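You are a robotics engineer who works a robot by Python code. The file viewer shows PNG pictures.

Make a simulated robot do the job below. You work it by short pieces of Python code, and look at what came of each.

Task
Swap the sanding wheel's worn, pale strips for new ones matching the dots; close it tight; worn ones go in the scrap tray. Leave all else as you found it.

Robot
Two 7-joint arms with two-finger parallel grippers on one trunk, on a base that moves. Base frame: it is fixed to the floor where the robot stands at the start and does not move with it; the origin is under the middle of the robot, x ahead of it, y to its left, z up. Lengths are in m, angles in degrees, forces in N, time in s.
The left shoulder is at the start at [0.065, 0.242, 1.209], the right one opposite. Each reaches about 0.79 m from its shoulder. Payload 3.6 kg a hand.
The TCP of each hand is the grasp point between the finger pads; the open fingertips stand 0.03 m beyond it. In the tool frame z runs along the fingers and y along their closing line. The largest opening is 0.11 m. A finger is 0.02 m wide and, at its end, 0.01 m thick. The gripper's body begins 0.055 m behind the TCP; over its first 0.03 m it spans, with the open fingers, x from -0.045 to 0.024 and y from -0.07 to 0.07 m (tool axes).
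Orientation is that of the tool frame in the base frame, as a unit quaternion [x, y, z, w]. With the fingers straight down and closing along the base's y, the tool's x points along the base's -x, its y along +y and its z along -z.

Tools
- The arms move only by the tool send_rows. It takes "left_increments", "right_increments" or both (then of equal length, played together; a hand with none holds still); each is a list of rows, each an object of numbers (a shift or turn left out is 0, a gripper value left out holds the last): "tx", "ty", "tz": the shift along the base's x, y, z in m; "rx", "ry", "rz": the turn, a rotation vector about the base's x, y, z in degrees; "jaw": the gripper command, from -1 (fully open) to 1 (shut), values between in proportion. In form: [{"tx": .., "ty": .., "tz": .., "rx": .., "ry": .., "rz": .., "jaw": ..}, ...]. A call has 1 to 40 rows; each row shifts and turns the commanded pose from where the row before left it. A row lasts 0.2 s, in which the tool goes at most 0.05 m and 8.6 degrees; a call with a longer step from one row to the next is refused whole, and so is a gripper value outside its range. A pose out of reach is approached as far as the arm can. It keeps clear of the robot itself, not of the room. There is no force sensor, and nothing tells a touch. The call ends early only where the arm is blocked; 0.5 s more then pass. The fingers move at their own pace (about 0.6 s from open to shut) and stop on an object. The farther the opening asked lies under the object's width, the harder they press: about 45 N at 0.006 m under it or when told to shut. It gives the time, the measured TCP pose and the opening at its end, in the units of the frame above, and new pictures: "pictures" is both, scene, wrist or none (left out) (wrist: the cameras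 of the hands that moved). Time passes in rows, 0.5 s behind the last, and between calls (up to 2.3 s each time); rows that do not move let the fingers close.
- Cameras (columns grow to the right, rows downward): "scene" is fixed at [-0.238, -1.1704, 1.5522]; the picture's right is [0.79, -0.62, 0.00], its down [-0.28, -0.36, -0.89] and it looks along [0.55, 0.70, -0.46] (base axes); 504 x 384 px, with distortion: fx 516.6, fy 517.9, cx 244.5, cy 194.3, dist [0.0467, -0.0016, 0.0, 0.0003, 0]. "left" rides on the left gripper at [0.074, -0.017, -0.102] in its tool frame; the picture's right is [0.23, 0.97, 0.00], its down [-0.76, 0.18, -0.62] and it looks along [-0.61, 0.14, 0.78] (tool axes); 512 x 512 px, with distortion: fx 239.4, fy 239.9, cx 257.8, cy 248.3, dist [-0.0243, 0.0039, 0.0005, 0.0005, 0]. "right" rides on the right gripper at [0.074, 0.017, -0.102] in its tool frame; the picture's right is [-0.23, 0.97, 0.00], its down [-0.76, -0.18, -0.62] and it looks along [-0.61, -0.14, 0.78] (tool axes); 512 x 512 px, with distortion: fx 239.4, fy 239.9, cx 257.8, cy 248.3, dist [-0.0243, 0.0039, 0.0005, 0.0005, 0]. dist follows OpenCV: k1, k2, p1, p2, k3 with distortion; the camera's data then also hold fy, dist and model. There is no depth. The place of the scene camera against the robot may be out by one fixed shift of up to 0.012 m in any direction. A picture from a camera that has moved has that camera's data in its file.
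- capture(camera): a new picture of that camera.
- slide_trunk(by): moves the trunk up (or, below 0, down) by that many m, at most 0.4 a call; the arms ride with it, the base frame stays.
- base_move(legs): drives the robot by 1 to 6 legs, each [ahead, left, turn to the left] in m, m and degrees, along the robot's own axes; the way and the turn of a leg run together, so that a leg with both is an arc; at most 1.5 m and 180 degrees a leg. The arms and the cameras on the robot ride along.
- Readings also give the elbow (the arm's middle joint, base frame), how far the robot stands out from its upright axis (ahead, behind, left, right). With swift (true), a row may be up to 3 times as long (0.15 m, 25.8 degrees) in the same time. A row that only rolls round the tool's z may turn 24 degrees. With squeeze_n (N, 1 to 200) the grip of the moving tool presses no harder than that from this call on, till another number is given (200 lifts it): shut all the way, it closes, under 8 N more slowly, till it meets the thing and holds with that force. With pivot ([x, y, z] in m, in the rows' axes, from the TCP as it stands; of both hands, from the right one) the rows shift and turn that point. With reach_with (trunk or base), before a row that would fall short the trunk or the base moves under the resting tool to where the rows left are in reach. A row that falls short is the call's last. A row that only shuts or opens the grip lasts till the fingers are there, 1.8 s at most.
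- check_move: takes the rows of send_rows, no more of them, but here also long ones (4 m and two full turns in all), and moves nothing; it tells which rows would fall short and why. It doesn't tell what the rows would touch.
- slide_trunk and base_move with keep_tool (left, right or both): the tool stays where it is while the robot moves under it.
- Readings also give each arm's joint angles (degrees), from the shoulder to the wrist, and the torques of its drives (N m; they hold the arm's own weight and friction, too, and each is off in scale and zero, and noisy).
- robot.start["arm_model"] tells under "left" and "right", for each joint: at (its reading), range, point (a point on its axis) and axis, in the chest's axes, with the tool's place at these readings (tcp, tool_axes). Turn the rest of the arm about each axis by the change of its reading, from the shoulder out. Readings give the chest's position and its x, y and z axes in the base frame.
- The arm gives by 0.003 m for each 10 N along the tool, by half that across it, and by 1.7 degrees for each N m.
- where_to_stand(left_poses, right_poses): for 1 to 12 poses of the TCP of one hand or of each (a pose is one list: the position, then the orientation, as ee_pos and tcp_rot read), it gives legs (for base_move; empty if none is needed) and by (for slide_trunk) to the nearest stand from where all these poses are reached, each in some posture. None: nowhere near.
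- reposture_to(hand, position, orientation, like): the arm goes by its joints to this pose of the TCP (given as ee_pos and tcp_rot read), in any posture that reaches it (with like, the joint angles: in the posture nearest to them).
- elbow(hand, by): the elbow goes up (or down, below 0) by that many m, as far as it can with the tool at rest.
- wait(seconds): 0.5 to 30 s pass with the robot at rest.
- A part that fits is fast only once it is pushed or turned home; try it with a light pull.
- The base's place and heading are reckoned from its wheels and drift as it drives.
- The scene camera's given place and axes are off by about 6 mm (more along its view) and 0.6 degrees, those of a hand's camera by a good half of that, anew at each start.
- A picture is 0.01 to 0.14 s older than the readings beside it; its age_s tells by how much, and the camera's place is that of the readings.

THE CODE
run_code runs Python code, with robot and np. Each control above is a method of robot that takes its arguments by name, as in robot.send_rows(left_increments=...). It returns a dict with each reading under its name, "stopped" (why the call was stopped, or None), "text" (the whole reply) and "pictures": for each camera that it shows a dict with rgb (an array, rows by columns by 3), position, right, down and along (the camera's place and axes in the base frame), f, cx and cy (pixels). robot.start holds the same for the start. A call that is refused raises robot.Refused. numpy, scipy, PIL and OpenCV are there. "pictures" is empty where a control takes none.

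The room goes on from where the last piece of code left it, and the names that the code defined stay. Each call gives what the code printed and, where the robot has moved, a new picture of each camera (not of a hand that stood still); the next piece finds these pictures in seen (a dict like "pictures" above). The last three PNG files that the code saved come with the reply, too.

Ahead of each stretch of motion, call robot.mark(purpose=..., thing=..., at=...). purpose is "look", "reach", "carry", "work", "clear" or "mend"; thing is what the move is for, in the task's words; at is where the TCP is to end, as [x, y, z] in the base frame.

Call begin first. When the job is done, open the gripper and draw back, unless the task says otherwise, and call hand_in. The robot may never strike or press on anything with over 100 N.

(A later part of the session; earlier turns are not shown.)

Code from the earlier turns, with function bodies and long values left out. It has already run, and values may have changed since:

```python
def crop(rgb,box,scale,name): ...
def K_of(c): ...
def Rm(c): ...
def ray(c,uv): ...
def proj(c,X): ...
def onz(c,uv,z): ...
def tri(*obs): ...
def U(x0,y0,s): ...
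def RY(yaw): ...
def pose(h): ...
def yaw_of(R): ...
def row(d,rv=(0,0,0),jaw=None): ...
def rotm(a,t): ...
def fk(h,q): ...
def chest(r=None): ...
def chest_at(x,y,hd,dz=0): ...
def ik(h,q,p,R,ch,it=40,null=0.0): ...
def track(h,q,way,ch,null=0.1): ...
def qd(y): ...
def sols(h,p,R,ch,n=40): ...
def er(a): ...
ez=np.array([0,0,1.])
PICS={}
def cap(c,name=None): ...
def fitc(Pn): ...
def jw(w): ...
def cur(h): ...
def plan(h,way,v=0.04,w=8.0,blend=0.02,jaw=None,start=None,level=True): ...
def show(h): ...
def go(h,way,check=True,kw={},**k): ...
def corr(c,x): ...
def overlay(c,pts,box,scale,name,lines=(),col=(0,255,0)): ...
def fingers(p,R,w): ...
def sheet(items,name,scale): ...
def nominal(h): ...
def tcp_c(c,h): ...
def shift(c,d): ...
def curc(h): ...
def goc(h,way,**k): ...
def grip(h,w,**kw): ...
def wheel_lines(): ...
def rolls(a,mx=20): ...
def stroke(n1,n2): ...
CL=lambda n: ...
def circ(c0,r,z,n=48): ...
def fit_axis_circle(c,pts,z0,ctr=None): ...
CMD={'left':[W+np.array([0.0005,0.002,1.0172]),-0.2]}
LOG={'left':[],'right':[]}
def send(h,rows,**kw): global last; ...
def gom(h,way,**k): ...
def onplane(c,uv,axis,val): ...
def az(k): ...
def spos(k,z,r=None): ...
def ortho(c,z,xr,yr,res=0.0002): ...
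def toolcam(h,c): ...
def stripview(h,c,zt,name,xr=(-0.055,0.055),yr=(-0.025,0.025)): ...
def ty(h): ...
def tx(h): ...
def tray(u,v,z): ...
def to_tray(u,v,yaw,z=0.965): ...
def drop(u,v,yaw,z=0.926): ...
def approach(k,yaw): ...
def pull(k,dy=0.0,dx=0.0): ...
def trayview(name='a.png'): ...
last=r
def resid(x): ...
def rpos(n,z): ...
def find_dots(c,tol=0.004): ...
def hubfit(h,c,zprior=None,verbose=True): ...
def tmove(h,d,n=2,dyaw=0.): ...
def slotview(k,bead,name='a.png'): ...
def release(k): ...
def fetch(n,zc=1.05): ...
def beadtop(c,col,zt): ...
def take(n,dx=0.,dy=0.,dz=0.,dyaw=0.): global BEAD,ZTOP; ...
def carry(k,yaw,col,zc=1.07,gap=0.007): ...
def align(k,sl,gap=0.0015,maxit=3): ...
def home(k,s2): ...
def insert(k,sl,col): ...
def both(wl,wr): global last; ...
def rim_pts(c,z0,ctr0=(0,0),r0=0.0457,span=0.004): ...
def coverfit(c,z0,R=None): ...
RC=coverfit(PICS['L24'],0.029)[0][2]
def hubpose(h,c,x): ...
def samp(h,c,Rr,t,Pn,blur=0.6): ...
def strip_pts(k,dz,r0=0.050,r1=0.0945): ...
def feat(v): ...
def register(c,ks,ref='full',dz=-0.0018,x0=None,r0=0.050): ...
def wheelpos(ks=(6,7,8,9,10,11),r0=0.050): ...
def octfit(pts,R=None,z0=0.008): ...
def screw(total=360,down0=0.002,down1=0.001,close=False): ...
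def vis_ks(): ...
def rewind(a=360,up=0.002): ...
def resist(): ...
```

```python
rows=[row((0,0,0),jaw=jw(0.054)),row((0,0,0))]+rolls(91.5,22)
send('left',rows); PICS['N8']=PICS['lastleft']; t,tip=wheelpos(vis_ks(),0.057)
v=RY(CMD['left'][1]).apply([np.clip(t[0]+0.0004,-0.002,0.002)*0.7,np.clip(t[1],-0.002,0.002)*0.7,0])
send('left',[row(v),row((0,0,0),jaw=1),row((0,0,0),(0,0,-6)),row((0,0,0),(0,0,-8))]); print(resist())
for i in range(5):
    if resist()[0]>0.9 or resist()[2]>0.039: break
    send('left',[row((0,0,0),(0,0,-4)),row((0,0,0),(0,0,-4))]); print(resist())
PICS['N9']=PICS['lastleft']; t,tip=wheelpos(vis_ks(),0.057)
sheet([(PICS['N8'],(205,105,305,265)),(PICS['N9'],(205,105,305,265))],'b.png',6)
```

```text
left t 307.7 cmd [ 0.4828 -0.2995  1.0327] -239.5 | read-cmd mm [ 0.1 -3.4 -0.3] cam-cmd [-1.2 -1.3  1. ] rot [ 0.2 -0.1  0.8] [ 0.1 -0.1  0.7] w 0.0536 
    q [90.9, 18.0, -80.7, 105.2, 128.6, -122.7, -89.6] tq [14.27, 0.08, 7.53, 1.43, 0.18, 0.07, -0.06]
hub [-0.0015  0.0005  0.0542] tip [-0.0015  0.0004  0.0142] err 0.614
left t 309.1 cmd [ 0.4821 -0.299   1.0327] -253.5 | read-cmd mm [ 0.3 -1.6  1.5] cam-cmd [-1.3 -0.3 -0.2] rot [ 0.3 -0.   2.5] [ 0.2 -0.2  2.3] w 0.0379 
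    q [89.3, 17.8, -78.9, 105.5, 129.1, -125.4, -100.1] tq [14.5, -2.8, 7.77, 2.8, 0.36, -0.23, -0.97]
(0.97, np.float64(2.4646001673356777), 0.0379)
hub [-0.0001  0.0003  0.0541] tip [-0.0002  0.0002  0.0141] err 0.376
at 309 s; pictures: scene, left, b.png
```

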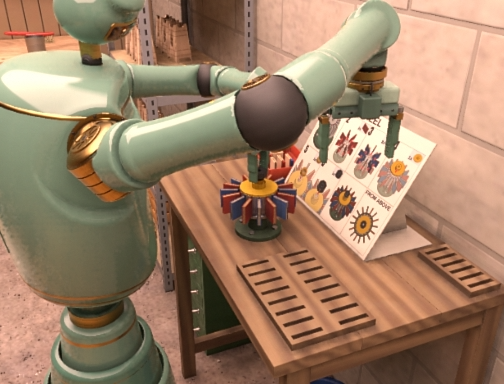

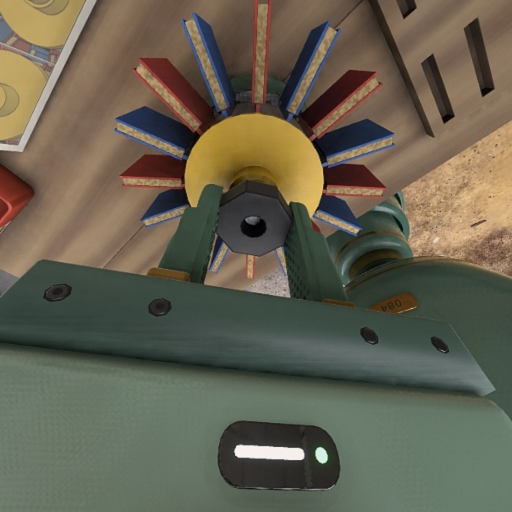

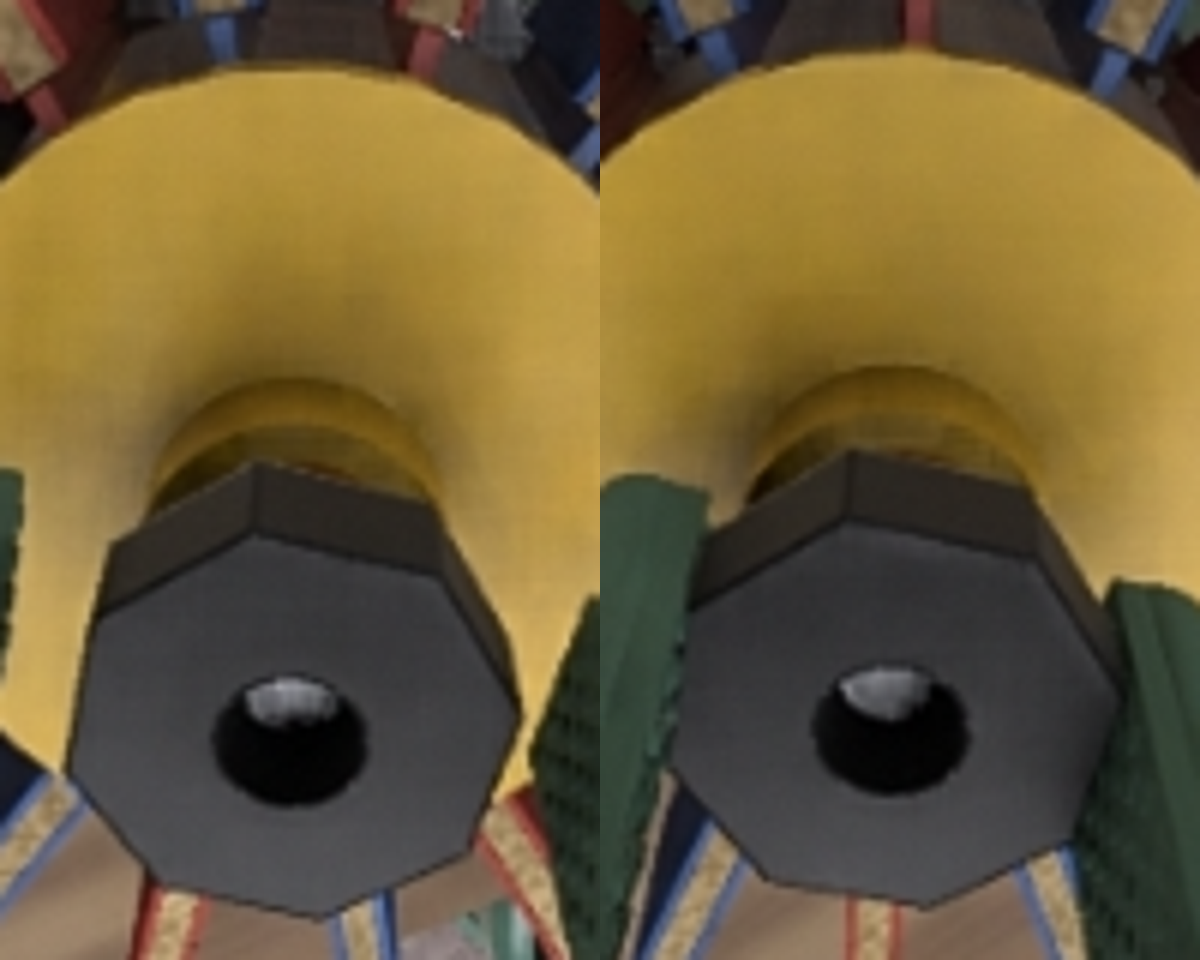

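```python
send('left',[row((0,0,0),(0,0,-1.5)),row((0,0,0),(0,0,-1.5))]); print(resist())
PICS['N10']=PICS['lastleft']
sheet([(PICS['L3'],(205,105,305,265)),(PICS['N10'],(205,105,305,265))],'b.png',6)
```

```text
left t 309.8 cmd [ 0.4821 -0.299   1.0327] -256.5 | read-cmd mm [ 0.4 -1.7  1.5] cam-cmd [-1.7 -1.1  0.9] rot [ 0.3 -0.1  2.4] [ 0.2 -0.   2.3] w 0.0379 
    q [88.9, 17.7, -78.4, 105.5, 129.2, -126.1, -102.7] tq [14.67, -2.68, 7.28, 2.8, 0.39, -0.3, -1.06]
(1.06, np.float64(2.439216719818831), 0.0379)
at 310 s; pictures: scene, left, b.png
```

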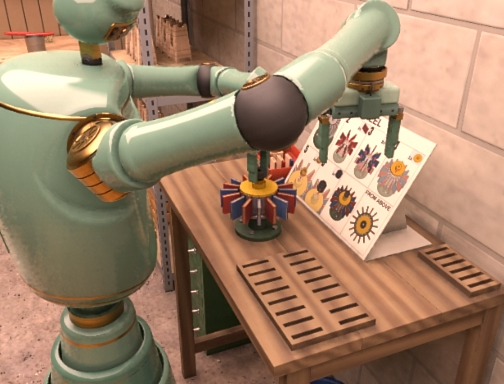

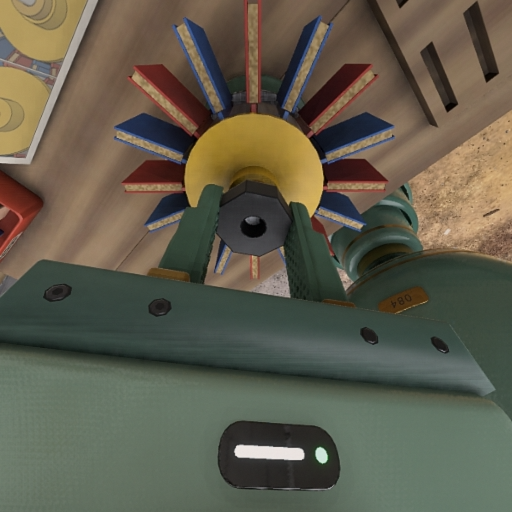

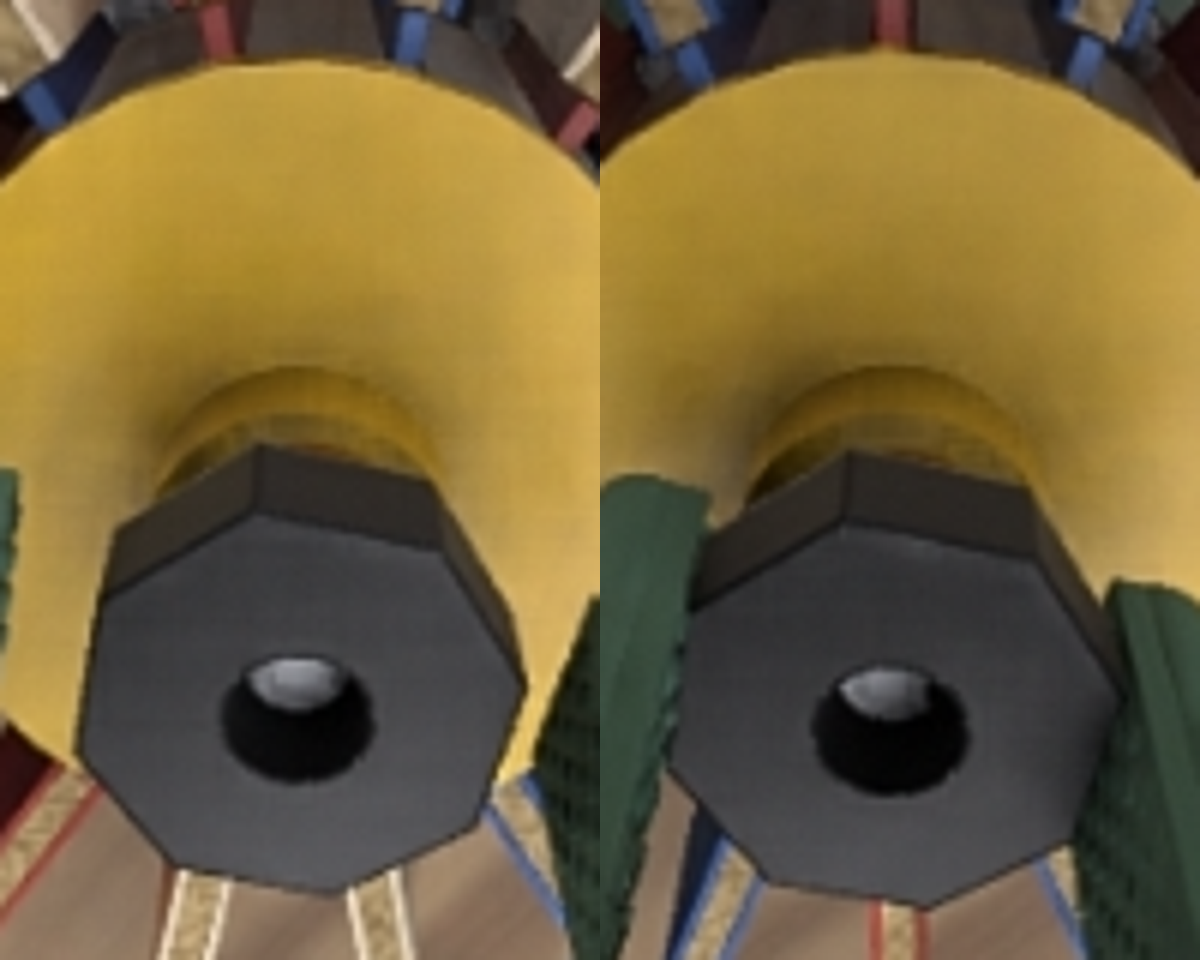

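```python
robot.mark(purpose="clear",thing="sanding wheel",at=[0.46,-0.17,1.17])
send('left',[row((0,0,0),(0,0,1.5)),row((0,0,0),jaw=jw(0.06))])
PICS['N11']=PICS['lastleft']
b=CMD['left'][0]*[1,1,0]; y0=CMD['left'][1]
gom('left',[(b+1.085*ez,y0,None,0.03),(np.array([0.47,-0.19,1.17]),y0,0.11)])
crop(PICS['lastleft']['rgb'],(0,0,400,300),3,'a.png'); s_=cap('scene'); crop(s_['rgb'],(190,130,350,270),7,'b.png')
sheet([(PICS['N10'],(205,105,305,265)),(PICS['N11'],(205,105,305,265))],'c.png',5)
```

```text
left t 310.5 cmd [ 0.4821 -0.299   1.0327] -255.0 | read-cmd mm [-1.  -1.5 -0.2] cam-cmd [-1.1 -1.4  1.3] rot [0.2 0.  0.3] [ 0.2 -0.1  0.3] w 0.06 
    q [88.9, 17.7, -78.3, 105.6, 129.3, -126.2, -103.2] tq [13.94, -1.22, 7.34, 1.08, 0.13, -0.01, -0.09]
left t 312.6 cmd [ 0.47 -0.19  1.17] -255.0 | read-cmd mm [-3.1 -0.6  2.1] cam-cmd [-4.1 -1.7  2.4] rot [0.1 0.1 0.2] [ 0.  -0.   0.2] w 0.1099 
    q [111.9, 36.0, -75.7, 119.2, 159.4, -130.4, -99.7] tq [12.13, -0.82, 5.38, -1.91, -0.19, 0.29, -0.18]
at 313 s; pictures: scene, left, a.png, b.png, c.png
```

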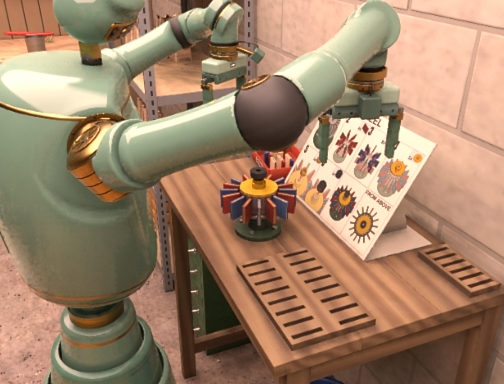

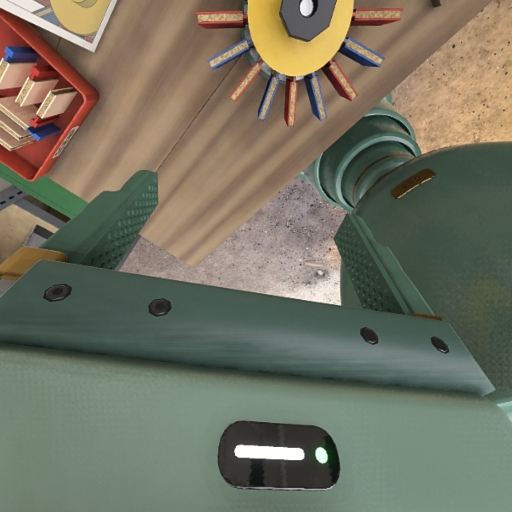

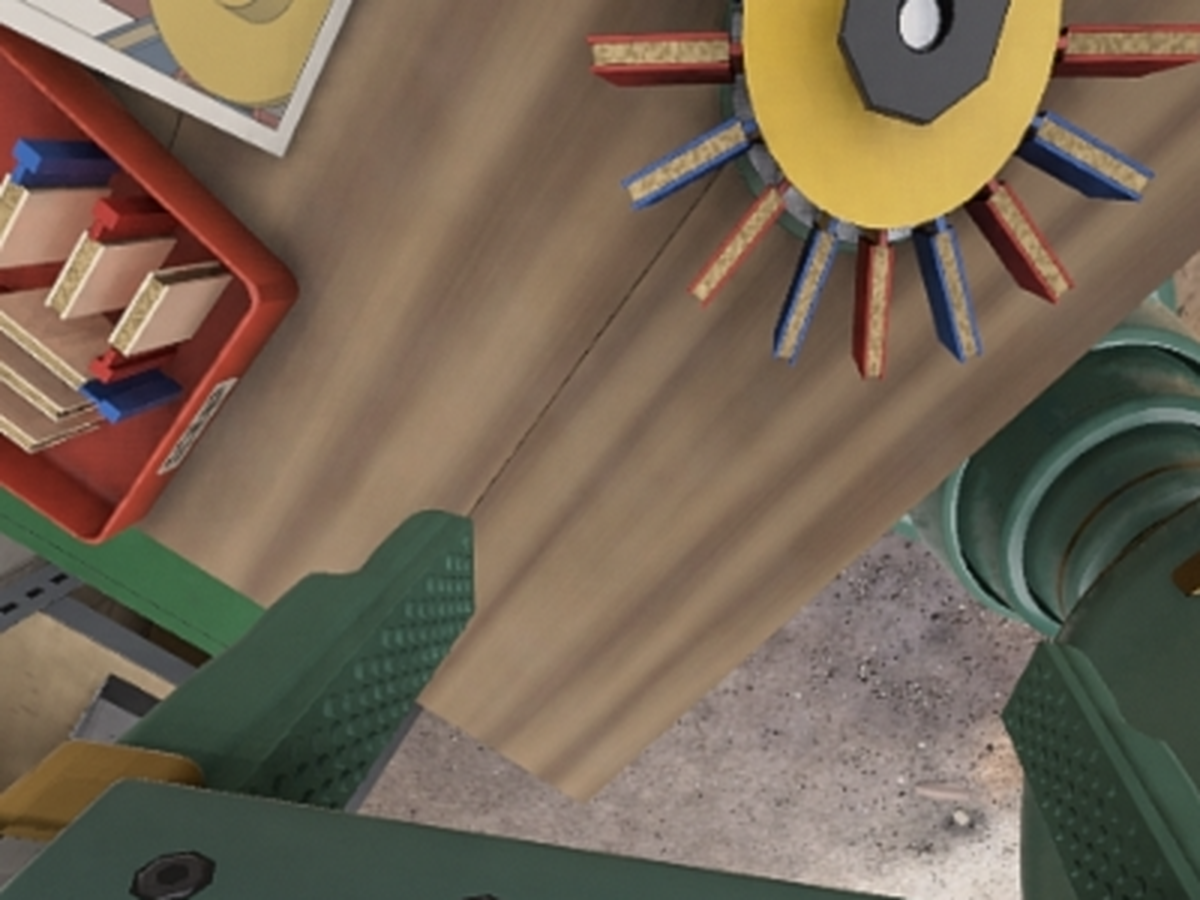

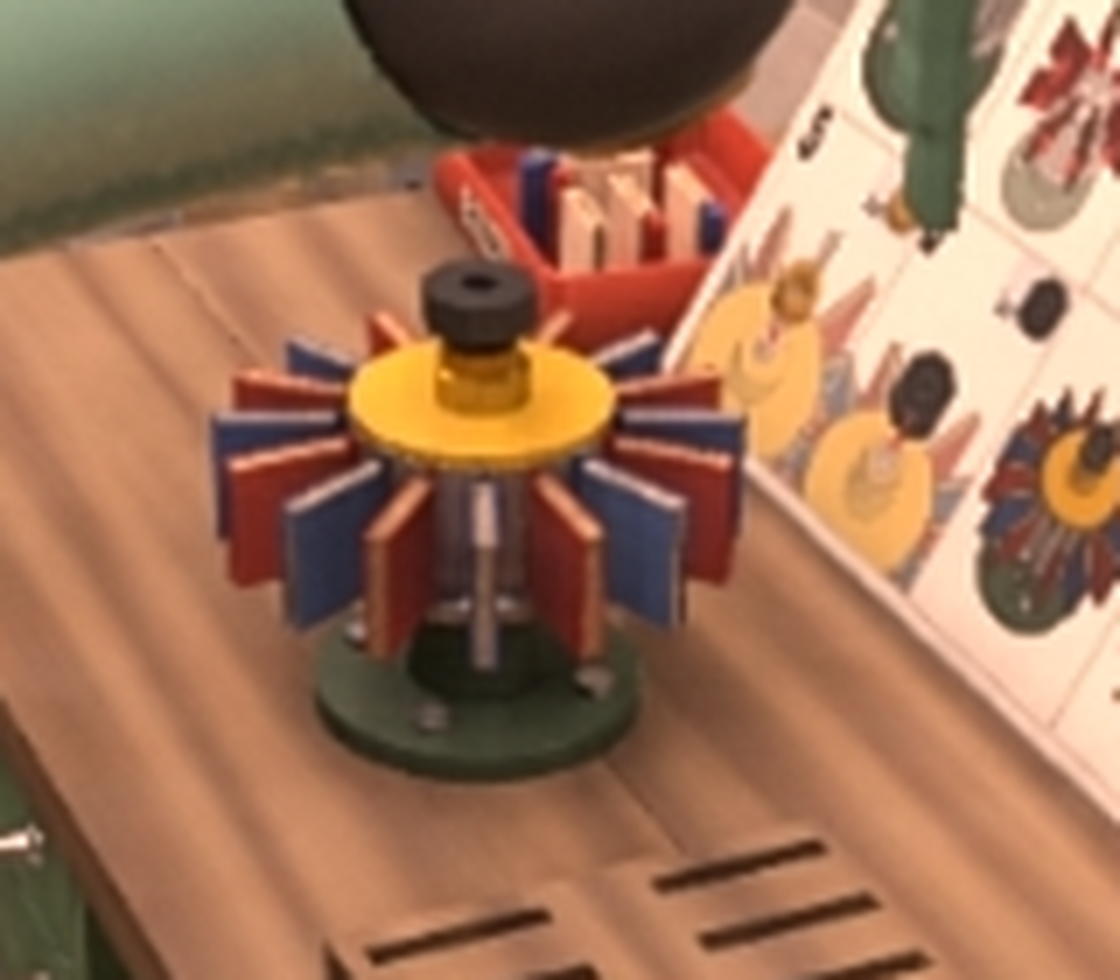

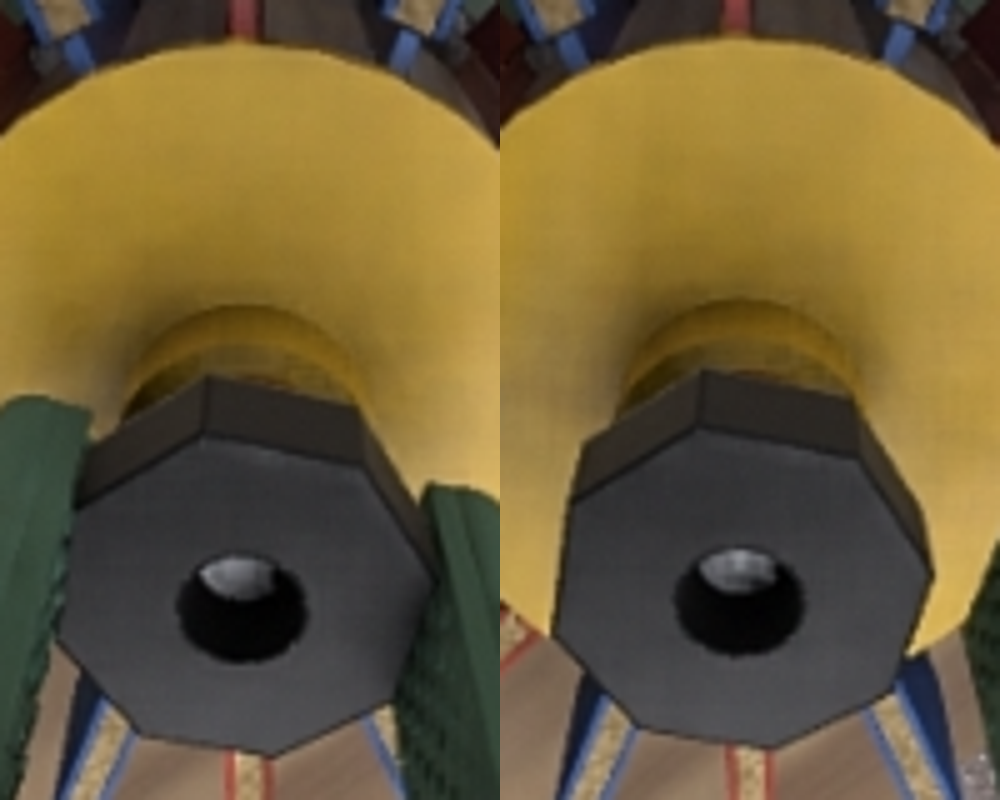

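Request:
hand_in()

```text
Handed in.
```

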